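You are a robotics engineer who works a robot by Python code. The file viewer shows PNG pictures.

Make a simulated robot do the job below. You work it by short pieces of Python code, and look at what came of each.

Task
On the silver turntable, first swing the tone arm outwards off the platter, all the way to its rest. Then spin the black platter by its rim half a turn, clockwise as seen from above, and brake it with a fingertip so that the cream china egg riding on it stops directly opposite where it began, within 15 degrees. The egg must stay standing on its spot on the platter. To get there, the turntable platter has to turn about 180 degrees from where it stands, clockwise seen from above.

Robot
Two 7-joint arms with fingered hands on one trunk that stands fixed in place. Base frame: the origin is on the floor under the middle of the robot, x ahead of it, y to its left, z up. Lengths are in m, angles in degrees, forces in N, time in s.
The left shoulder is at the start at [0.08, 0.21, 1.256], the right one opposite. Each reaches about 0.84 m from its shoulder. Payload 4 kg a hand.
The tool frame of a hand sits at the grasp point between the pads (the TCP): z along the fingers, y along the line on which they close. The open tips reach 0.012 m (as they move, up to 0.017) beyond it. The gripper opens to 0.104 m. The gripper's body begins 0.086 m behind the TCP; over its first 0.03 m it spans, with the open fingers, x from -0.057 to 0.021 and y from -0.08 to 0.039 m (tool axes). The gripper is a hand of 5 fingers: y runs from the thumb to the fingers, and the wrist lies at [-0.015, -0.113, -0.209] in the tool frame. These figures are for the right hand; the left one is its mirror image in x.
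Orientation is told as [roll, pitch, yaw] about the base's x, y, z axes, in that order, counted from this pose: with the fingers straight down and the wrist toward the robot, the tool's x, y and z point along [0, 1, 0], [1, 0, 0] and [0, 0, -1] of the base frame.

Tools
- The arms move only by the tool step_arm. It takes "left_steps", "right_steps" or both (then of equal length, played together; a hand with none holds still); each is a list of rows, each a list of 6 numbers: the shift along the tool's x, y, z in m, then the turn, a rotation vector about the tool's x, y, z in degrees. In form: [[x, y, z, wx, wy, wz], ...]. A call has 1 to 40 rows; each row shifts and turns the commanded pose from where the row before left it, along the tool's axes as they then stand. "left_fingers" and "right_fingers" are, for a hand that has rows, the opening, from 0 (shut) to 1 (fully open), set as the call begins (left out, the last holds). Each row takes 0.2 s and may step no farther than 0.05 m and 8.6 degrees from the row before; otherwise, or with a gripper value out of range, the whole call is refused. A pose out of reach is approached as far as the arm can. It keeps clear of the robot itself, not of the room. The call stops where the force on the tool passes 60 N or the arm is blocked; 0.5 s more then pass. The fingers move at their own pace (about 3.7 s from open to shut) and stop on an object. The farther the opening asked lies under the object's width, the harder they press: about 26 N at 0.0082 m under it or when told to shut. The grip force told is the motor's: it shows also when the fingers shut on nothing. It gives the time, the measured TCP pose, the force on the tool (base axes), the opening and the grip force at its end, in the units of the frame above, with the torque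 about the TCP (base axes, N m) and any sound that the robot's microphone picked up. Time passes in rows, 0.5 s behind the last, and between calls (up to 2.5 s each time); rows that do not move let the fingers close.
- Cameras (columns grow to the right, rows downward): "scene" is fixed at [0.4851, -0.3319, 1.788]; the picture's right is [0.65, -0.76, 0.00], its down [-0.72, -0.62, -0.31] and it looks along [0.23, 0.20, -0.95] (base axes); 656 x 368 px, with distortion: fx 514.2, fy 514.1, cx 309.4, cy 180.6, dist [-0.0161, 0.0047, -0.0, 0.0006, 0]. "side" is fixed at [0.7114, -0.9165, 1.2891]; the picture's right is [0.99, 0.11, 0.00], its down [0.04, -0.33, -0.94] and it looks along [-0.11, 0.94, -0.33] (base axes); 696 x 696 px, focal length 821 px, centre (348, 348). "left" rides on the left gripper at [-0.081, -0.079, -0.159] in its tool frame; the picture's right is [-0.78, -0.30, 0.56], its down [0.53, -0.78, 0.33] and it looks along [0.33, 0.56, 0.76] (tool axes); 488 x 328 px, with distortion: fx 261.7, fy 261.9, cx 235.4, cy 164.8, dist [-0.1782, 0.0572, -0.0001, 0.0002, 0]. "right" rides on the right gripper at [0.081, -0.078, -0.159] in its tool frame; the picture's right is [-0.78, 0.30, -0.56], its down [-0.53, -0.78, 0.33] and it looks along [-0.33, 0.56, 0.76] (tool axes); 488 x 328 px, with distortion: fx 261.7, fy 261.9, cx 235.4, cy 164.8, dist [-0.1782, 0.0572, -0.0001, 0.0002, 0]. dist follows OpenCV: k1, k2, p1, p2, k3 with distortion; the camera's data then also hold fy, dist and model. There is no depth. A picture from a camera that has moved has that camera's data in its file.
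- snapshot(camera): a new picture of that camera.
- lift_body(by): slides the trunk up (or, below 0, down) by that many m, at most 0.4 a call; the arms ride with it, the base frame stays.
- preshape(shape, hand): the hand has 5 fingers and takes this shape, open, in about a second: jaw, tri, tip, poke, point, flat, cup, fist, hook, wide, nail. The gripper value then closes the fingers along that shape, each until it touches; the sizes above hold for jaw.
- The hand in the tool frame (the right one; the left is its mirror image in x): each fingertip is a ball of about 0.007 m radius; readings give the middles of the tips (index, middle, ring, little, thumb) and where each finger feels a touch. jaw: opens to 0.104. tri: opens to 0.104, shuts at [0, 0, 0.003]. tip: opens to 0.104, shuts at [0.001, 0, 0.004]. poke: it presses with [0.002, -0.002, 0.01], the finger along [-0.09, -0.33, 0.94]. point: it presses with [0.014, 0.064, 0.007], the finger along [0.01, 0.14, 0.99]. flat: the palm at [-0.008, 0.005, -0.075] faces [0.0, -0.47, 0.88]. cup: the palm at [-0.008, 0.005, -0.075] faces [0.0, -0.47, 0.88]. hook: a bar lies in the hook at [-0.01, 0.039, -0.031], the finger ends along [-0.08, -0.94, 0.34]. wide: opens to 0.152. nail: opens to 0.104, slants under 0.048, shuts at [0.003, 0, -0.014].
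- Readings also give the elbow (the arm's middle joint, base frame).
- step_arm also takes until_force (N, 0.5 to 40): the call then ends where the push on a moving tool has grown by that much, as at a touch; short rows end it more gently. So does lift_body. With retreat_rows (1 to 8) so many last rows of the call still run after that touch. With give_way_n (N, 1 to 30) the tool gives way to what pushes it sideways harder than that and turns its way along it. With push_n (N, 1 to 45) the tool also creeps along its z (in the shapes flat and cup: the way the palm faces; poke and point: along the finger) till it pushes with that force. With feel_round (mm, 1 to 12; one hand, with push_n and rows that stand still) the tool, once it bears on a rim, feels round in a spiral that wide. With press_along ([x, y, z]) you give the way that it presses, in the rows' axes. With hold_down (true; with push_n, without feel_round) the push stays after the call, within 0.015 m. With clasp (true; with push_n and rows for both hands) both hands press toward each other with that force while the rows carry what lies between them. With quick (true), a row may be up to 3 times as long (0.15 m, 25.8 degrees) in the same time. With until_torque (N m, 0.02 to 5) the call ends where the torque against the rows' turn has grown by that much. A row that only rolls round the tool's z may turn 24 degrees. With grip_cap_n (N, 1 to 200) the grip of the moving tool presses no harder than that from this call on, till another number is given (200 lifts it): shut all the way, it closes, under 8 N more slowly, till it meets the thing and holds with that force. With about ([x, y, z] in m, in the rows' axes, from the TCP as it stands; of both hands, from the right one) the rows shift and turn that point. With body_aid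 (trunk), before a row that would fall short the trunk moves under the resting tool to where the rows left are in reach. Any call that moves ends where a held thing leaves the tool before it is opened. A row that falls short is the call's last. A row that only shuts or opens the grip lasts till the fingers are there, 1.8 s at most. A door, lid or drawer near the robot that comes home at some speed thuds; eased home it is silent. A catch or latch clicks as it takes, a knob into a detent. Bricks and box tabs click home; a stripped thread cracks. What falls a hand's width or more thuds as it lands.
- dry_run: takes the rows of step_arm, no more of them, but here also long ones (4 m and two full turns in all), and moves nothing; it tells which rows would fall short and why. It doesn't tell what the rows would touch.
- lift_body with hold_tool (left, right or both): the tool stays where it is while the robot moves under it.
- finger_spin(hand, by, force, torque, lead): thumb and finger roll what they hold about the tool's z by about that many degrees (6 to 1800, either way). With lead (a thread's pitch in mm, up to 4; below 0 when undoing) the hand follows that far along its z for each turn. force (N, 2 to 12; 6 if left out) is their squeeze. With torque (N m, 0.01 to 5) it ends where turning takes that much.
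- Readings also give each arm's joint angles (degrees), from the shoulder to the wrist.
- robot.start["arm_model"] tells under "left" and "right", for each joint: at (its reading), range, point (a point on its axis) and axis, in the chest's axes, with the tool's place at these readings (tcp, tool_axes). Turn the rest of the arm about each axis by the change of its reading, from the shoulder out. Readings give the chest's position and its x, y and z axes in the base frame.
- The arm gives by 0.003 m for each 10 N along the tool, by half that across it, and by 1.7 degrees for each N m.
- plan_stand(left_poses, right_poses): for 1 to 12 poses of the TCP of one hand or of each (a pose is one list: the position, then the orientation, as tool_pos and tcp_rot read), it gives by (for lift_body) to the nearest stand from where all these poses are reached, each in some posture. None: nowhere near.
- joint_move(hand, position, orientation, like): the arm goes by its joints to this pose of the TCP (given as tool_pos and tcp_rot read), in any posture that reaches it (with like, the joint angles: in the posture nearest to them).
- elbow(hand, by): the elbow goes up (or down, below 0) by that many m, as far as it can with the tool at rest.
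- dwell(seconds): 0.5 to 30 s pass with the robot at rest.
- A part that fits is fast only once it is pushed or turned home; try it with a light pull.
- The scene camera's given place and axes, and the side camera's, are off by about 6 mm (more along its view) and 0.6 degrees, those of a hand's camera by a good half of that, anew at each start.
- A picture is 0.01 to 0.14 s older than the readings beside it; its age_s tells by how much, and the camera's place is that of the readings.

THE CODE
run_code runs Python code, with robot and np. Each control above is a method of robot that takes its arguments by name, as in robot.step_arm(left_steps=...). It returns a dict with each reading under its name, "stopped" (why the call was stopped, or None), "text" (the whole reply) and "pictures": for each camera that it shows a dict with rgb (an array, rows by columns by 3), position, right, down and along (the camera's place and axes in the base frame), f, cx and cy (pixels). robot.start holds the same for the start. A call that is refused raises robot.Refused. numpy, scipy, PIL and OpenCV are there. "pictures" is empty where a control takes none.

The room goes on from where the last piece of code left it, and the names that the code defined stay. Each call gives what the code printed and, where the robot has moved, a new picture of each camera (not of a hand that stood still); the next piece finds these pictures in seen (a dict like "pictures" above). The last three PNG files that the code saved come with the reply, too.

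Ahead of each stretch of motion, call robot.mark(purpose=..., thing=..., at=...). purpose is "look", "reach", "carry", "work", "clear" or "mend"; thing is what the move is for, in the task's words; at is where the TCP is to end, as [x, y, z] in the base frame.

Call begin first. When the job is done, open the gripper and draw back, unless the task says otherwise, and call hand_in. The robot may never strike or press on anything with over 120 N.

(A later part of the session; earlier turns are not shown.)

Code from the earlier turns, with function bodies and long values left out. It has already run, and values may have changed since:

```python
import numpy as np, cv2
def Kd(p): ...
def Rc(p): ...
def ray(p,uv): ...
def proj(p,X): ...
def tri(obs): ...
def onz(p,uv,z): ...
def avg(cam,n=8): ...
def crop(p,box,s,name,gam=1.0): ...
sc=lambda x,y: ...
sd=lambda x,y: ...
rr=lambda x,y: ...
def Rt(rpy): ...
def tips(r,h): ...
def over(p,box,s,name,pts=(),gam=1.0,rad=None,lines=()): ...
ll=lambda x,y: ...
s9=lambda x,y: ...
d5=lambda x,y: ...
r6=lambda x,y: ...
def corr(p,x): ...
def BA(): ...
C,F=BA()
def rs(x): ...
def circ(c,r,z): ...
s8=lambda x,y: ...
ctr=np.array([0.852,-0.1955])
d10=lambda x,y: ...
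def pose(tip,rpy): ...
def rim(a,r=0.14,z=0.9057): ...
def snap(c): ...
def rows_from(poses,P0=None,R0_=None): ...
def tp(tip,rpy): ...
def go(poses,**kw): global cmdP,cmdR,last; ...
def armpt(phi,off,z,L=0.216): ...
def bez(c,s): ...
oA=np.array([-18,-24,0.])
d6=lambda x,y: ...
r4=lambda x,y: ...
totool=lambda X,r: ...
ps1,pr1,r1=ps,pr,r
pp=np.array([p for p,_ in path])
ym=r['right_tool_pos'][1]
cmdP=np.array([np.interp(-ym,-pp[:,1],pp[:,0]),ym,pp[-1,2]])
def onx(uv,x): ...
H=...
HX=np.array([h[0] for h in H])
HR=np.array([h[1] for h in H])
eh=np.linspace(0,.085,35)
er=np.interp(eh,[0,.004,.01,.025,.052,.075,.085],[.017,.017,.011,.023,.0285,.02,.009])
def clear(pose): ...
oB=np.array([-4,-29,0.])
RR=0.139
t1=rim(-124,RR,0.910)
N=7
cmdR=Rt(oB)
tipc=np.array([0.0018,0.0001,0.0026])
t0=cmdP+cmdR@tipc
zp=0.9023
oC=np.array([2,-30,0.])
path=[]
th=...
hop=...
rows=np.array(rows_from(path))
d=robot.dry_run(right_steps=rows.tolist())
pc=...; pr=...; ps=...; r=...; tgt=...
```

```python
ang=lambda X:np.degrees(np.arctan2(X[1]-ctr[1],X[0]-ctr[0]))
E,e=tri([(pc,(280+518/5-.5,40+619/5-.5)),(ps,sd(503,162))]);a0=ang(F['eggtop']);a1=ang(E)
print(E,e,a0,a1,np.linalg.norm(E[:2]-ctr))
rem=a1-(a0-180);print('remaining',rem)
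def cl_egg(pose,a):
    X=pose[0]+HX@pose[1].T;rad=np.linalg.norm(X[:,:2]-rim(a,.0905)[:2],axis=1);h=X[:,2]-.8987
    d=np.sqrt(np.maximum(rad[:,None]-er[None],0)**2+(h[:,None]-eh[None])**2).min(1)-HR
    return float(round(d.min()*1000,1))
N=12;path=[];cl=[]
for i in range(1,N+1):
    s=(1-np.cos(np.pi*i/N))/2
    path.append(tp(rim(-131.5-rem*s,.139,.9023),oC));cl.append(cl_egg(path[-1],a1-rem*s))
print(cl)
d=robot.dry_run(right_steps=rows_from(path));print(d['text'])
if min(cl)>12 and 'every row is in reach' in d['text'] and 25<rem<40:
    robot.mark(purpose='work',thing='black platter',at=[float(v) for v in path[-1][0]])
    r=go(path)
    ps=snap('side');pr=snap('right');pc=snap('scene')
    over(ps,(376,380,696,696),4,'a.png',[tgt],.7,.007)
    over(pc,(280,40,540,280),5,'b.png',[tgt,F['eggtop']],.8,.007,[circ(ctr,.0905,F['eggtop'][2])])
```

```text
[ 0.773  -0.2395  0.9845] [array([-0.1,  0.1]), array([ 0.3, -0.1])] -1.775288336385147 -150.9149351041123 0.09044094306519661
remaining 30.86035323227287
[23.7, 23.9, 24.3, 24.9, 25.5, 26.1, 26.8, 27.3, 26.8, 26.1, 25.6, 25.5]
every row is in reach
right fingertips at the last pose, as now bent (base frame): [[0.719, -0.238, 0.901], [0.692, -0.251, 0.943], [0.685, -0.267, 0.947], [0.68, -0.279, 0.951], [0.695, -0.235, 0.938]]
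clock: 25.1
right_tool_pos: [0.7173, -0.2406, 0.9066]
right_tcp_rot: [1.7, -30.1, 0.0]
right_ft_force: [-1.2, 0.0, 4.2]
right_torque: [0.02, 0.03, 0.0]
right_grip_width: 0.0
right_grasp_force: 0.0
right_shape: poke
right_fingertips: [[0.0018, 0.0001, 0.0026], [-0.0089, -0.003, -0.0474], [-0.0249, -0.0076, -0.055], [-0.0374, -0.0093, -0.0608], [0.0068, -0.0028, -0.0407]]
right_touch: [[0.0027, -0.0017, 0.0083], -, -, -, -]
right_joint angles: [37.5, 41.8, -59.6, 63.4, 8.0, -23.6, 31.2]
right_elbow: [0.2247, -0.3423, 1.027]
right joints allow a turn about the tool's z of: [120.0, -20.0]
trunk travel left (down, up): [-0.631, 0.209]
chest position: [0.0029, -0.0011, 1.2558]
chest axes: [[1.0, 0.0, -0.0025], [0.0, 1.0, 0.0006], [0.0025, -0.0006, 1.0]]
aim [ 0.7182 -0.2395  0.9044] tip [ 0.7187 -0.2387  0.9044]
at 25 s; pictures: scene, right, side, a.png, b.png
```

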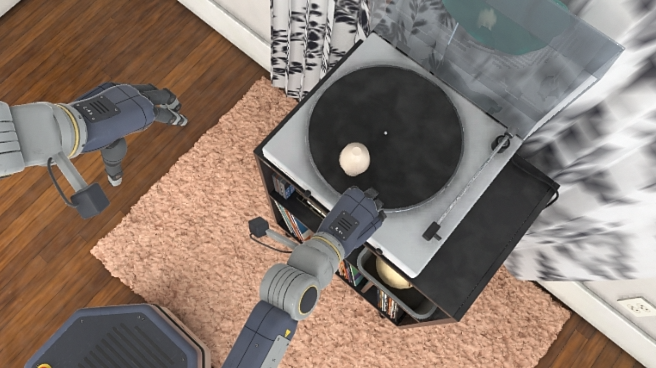

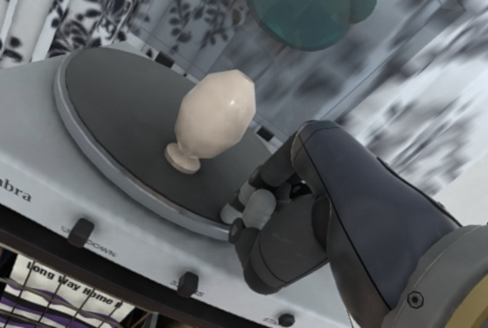

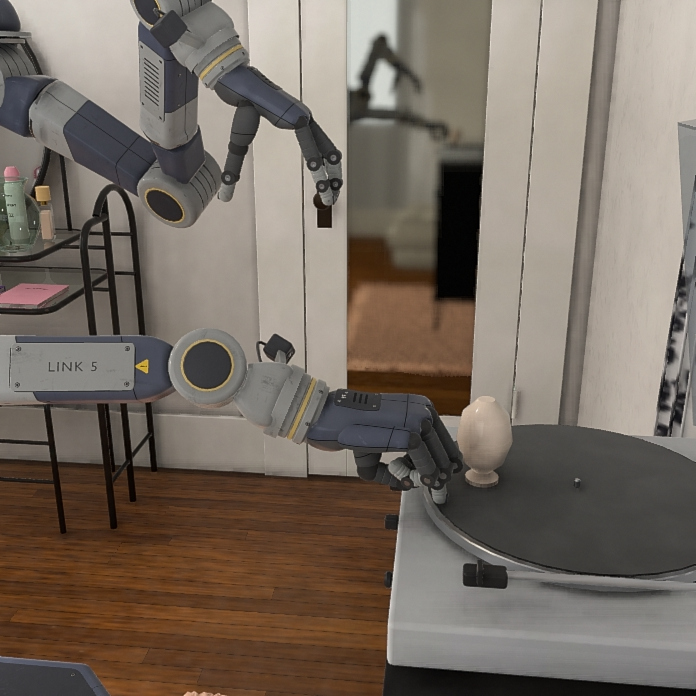

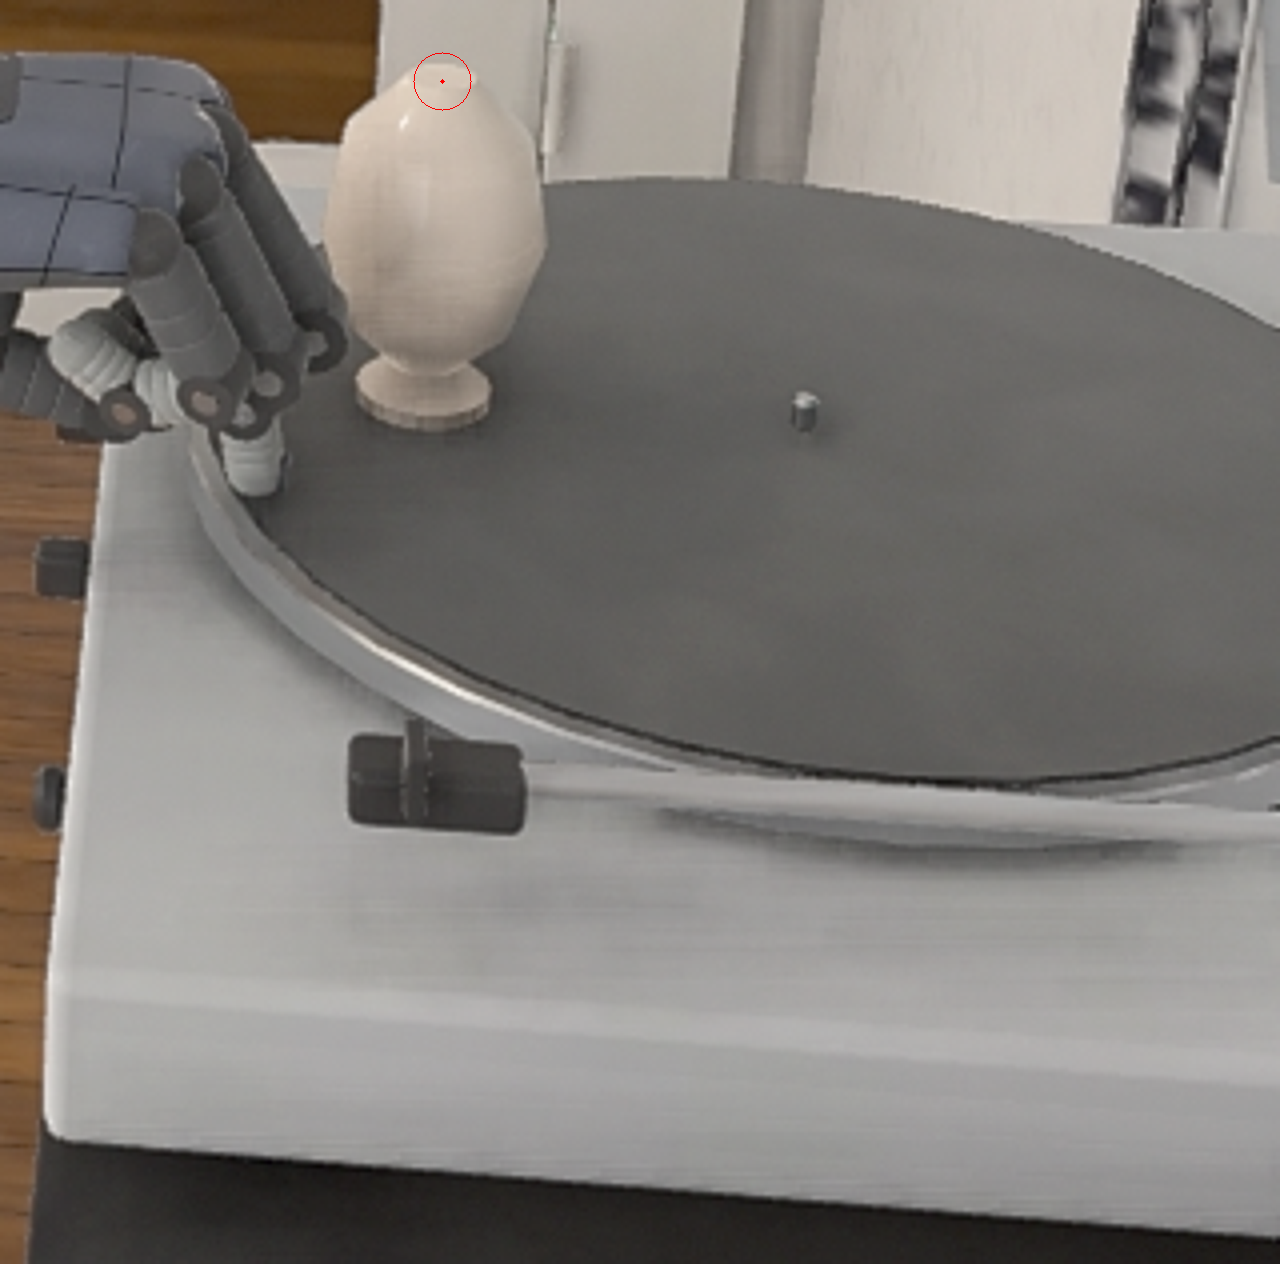

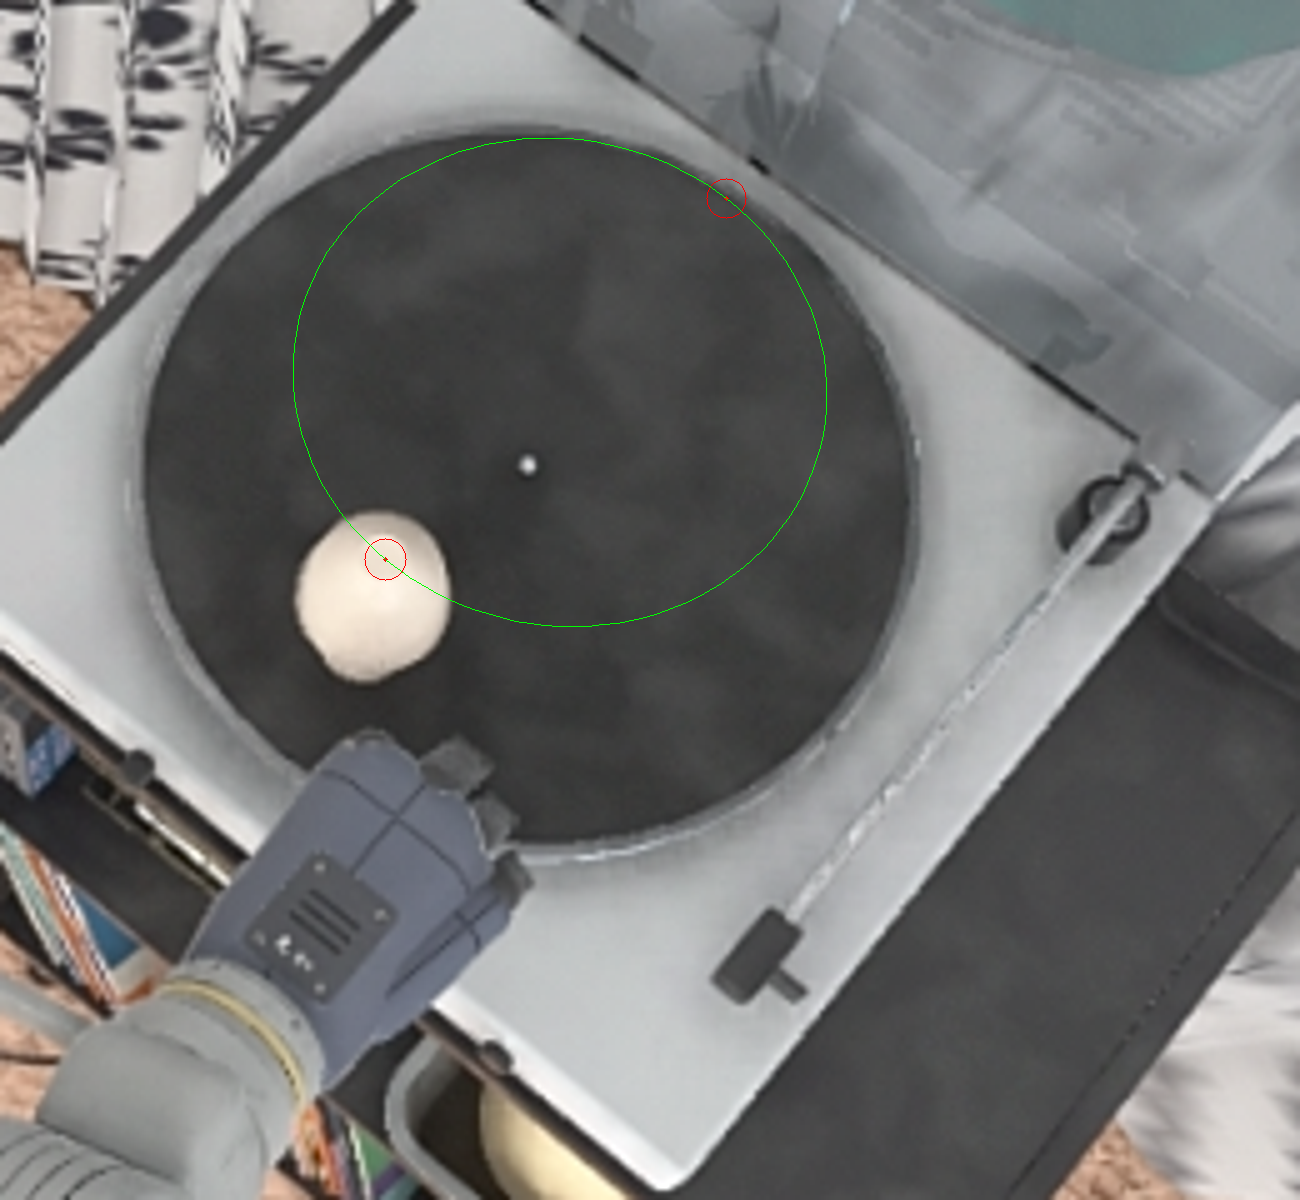

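```python
t0=cmdP+cmdR@tipc
path=[tp(t0+[0,0,dz],oC) for dz in (.0012,.003,.006,.012)]
a=t0+[0,0,.012];b=np.array([0.56,-0.31,1.04]);oD=np.array([0,-15,0.])
for s in (.08,.2,.35,.51,.67,.81,.92,.98,1):
    path.append(tp(bez([a,a+[-.015,-.007,.06],b],s),oC+(oD-oC)*s**2))
print([cl_egg(p,a0-180) for p in path])
d=robot.dry_run(right_steps=rows_from(path));print(d['text'])
robot.mark(purpose='clear',thing='black platter',at=[float(v) for v in path[-1][0]])
r=go(path);pcA=snap('scene')
r=robot.preshape(shape='jaw',hand='right');print(r['clock'],r['right_grip_width'])
ps=snap('side');pc=snap('scene')
def blob(p):
    a=p['rgb'].astype(float)[135:185,330:380];m=a[...,0]>150;m&=(a[...,0]-a[...,2])>6
    y,x=np.nonzero(m);return x.mean()+330,y.mean()+135
print(blob(pcA),blob(pc))
over(ps,(376,380,696,696),4,'a.png',[tgt],.7,.007)
over(pc,(280,40,540,280),5,'b.png',[tgt,F['eggtop']],.9,.007,[circ(ctr,.0905,F['eggtop'][2]),np.array([armpt(180,0,.915,0),armpt(180,0,.915,.23)])])
```

```text
[25.4, 25.3, 25.3, 26.0, 29.0, 36.6, 53.0, 80.8, 117.4, 155.2, 188.7, 208.4, 215.1]
every row is in reach
right fingertips at the last pose, as now bent (base frame): [[0.559, -0.31, 1.039], [0.544, -0.321, 1.086], [0.538, -0.337, 1.093], [0.534, -0.349, 1.098], [0.545, -0.306, 1.081]]
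clock: 28.2
right_tool_pos: [0.5584, -0.3134, 1.0414]
right_tcp_rot: [0.1, -15.3, 0.1]
right_ft_force: [0.2, -0.2, -0.5]
right_torque: [0.0, 0.01, 0.01]
right_grip_width: 0.0
right_grasp_force: 0.0
right_shape: poke
right_fingertips: [[0.0034, 0.0015, 0.0033], [-0.0089, -0.003, -0.0474], [-0.0249, -0.0076, -0.055], [-0.0374, -0.0093, -0.0608], [0.0068, -0.0028, -0.0407]]
right_joint angles: [66.5, 50.5, -64.4, 104.8, 36.6, -69.0, 17.7]
right_elbow: [0.1515, -0.4226, 1.063]
right joints allow a turn about the tool's z of: [70.0, -190.0]
trunk travel left (down, up): [-0.631, 0.209]
chest position: [0.0028, -0.0018, 1.257]
chest axes: [[1.0, 0.0, -0.0027], [0.0, 1.0, 0.0011], [0.0027, -0.0011, 1.0]]
aim [ 0.5592 -0.3118  1.0425] tip [ 0.5607 -0.31    1.0386]
29.1 0.094
(np.float64(353.896), np.float64(158.836)) (np.float64(353.89866666666666), np.float64(158.84133333333332))
at 30 s; pictures: scene, right, side, a.png, b.png
```

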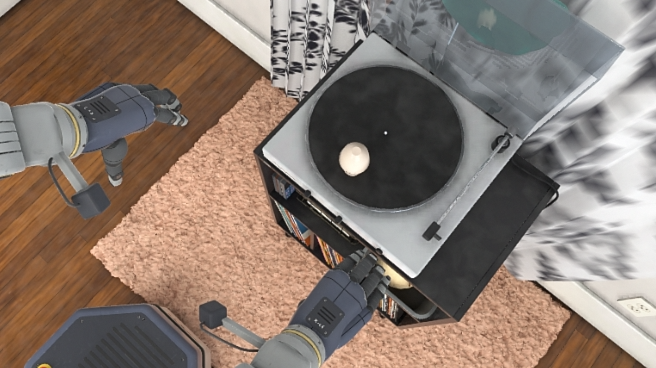

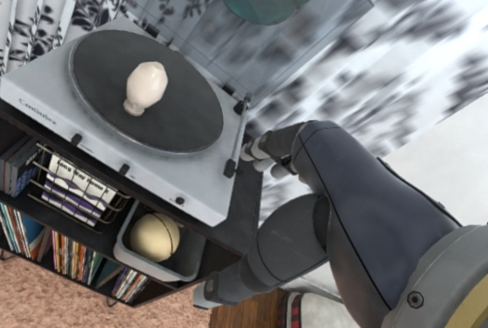

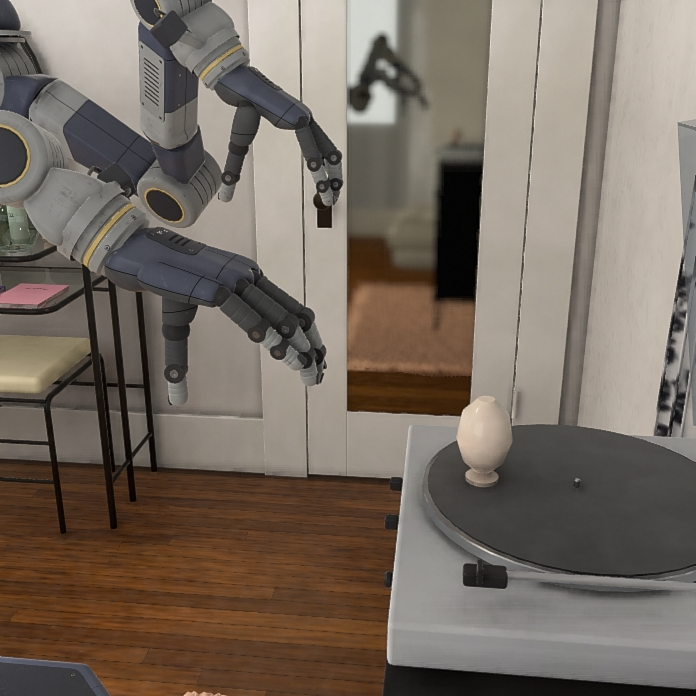

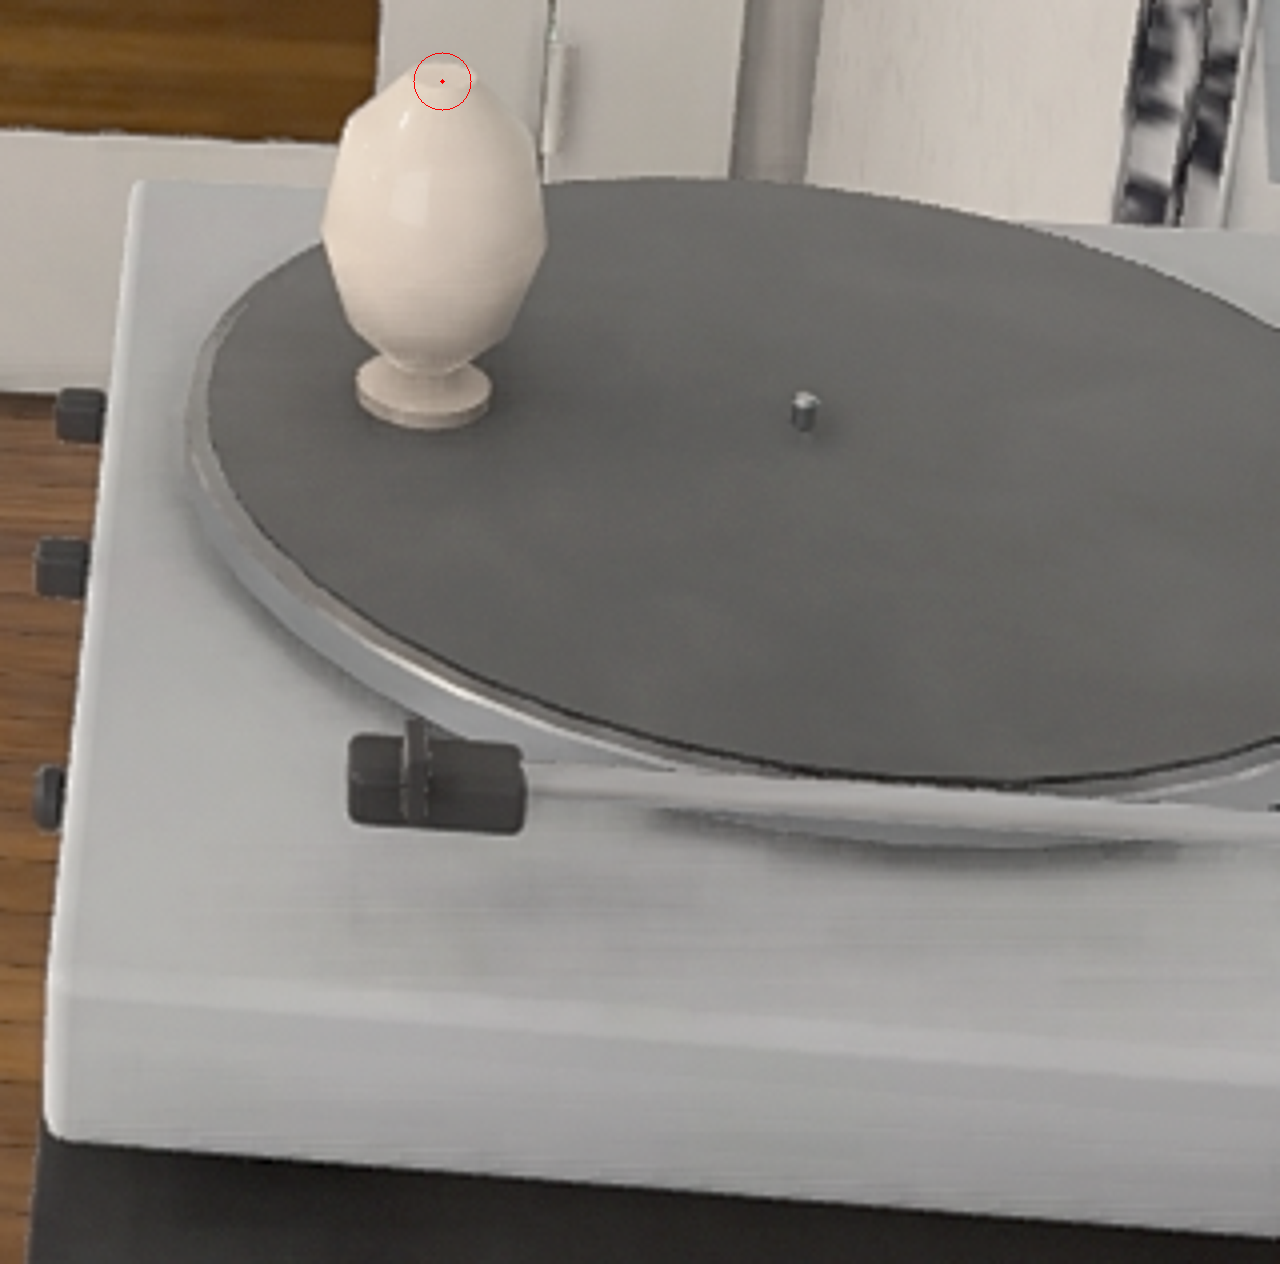

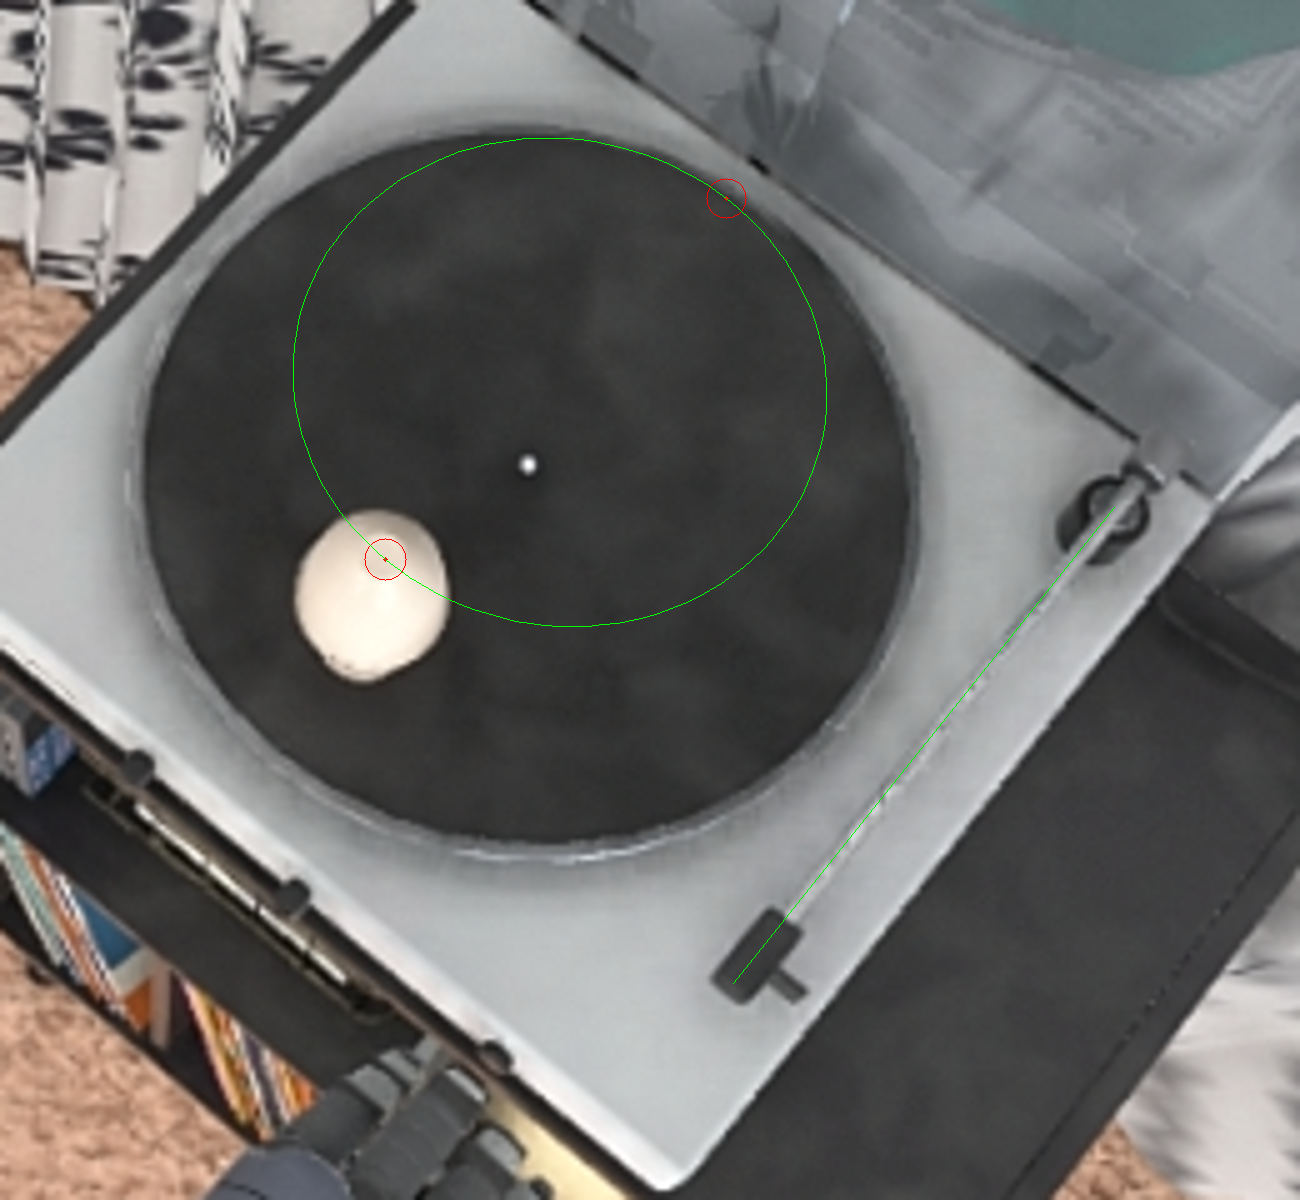

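Request:
hand_in()

```text
Handed in.
```

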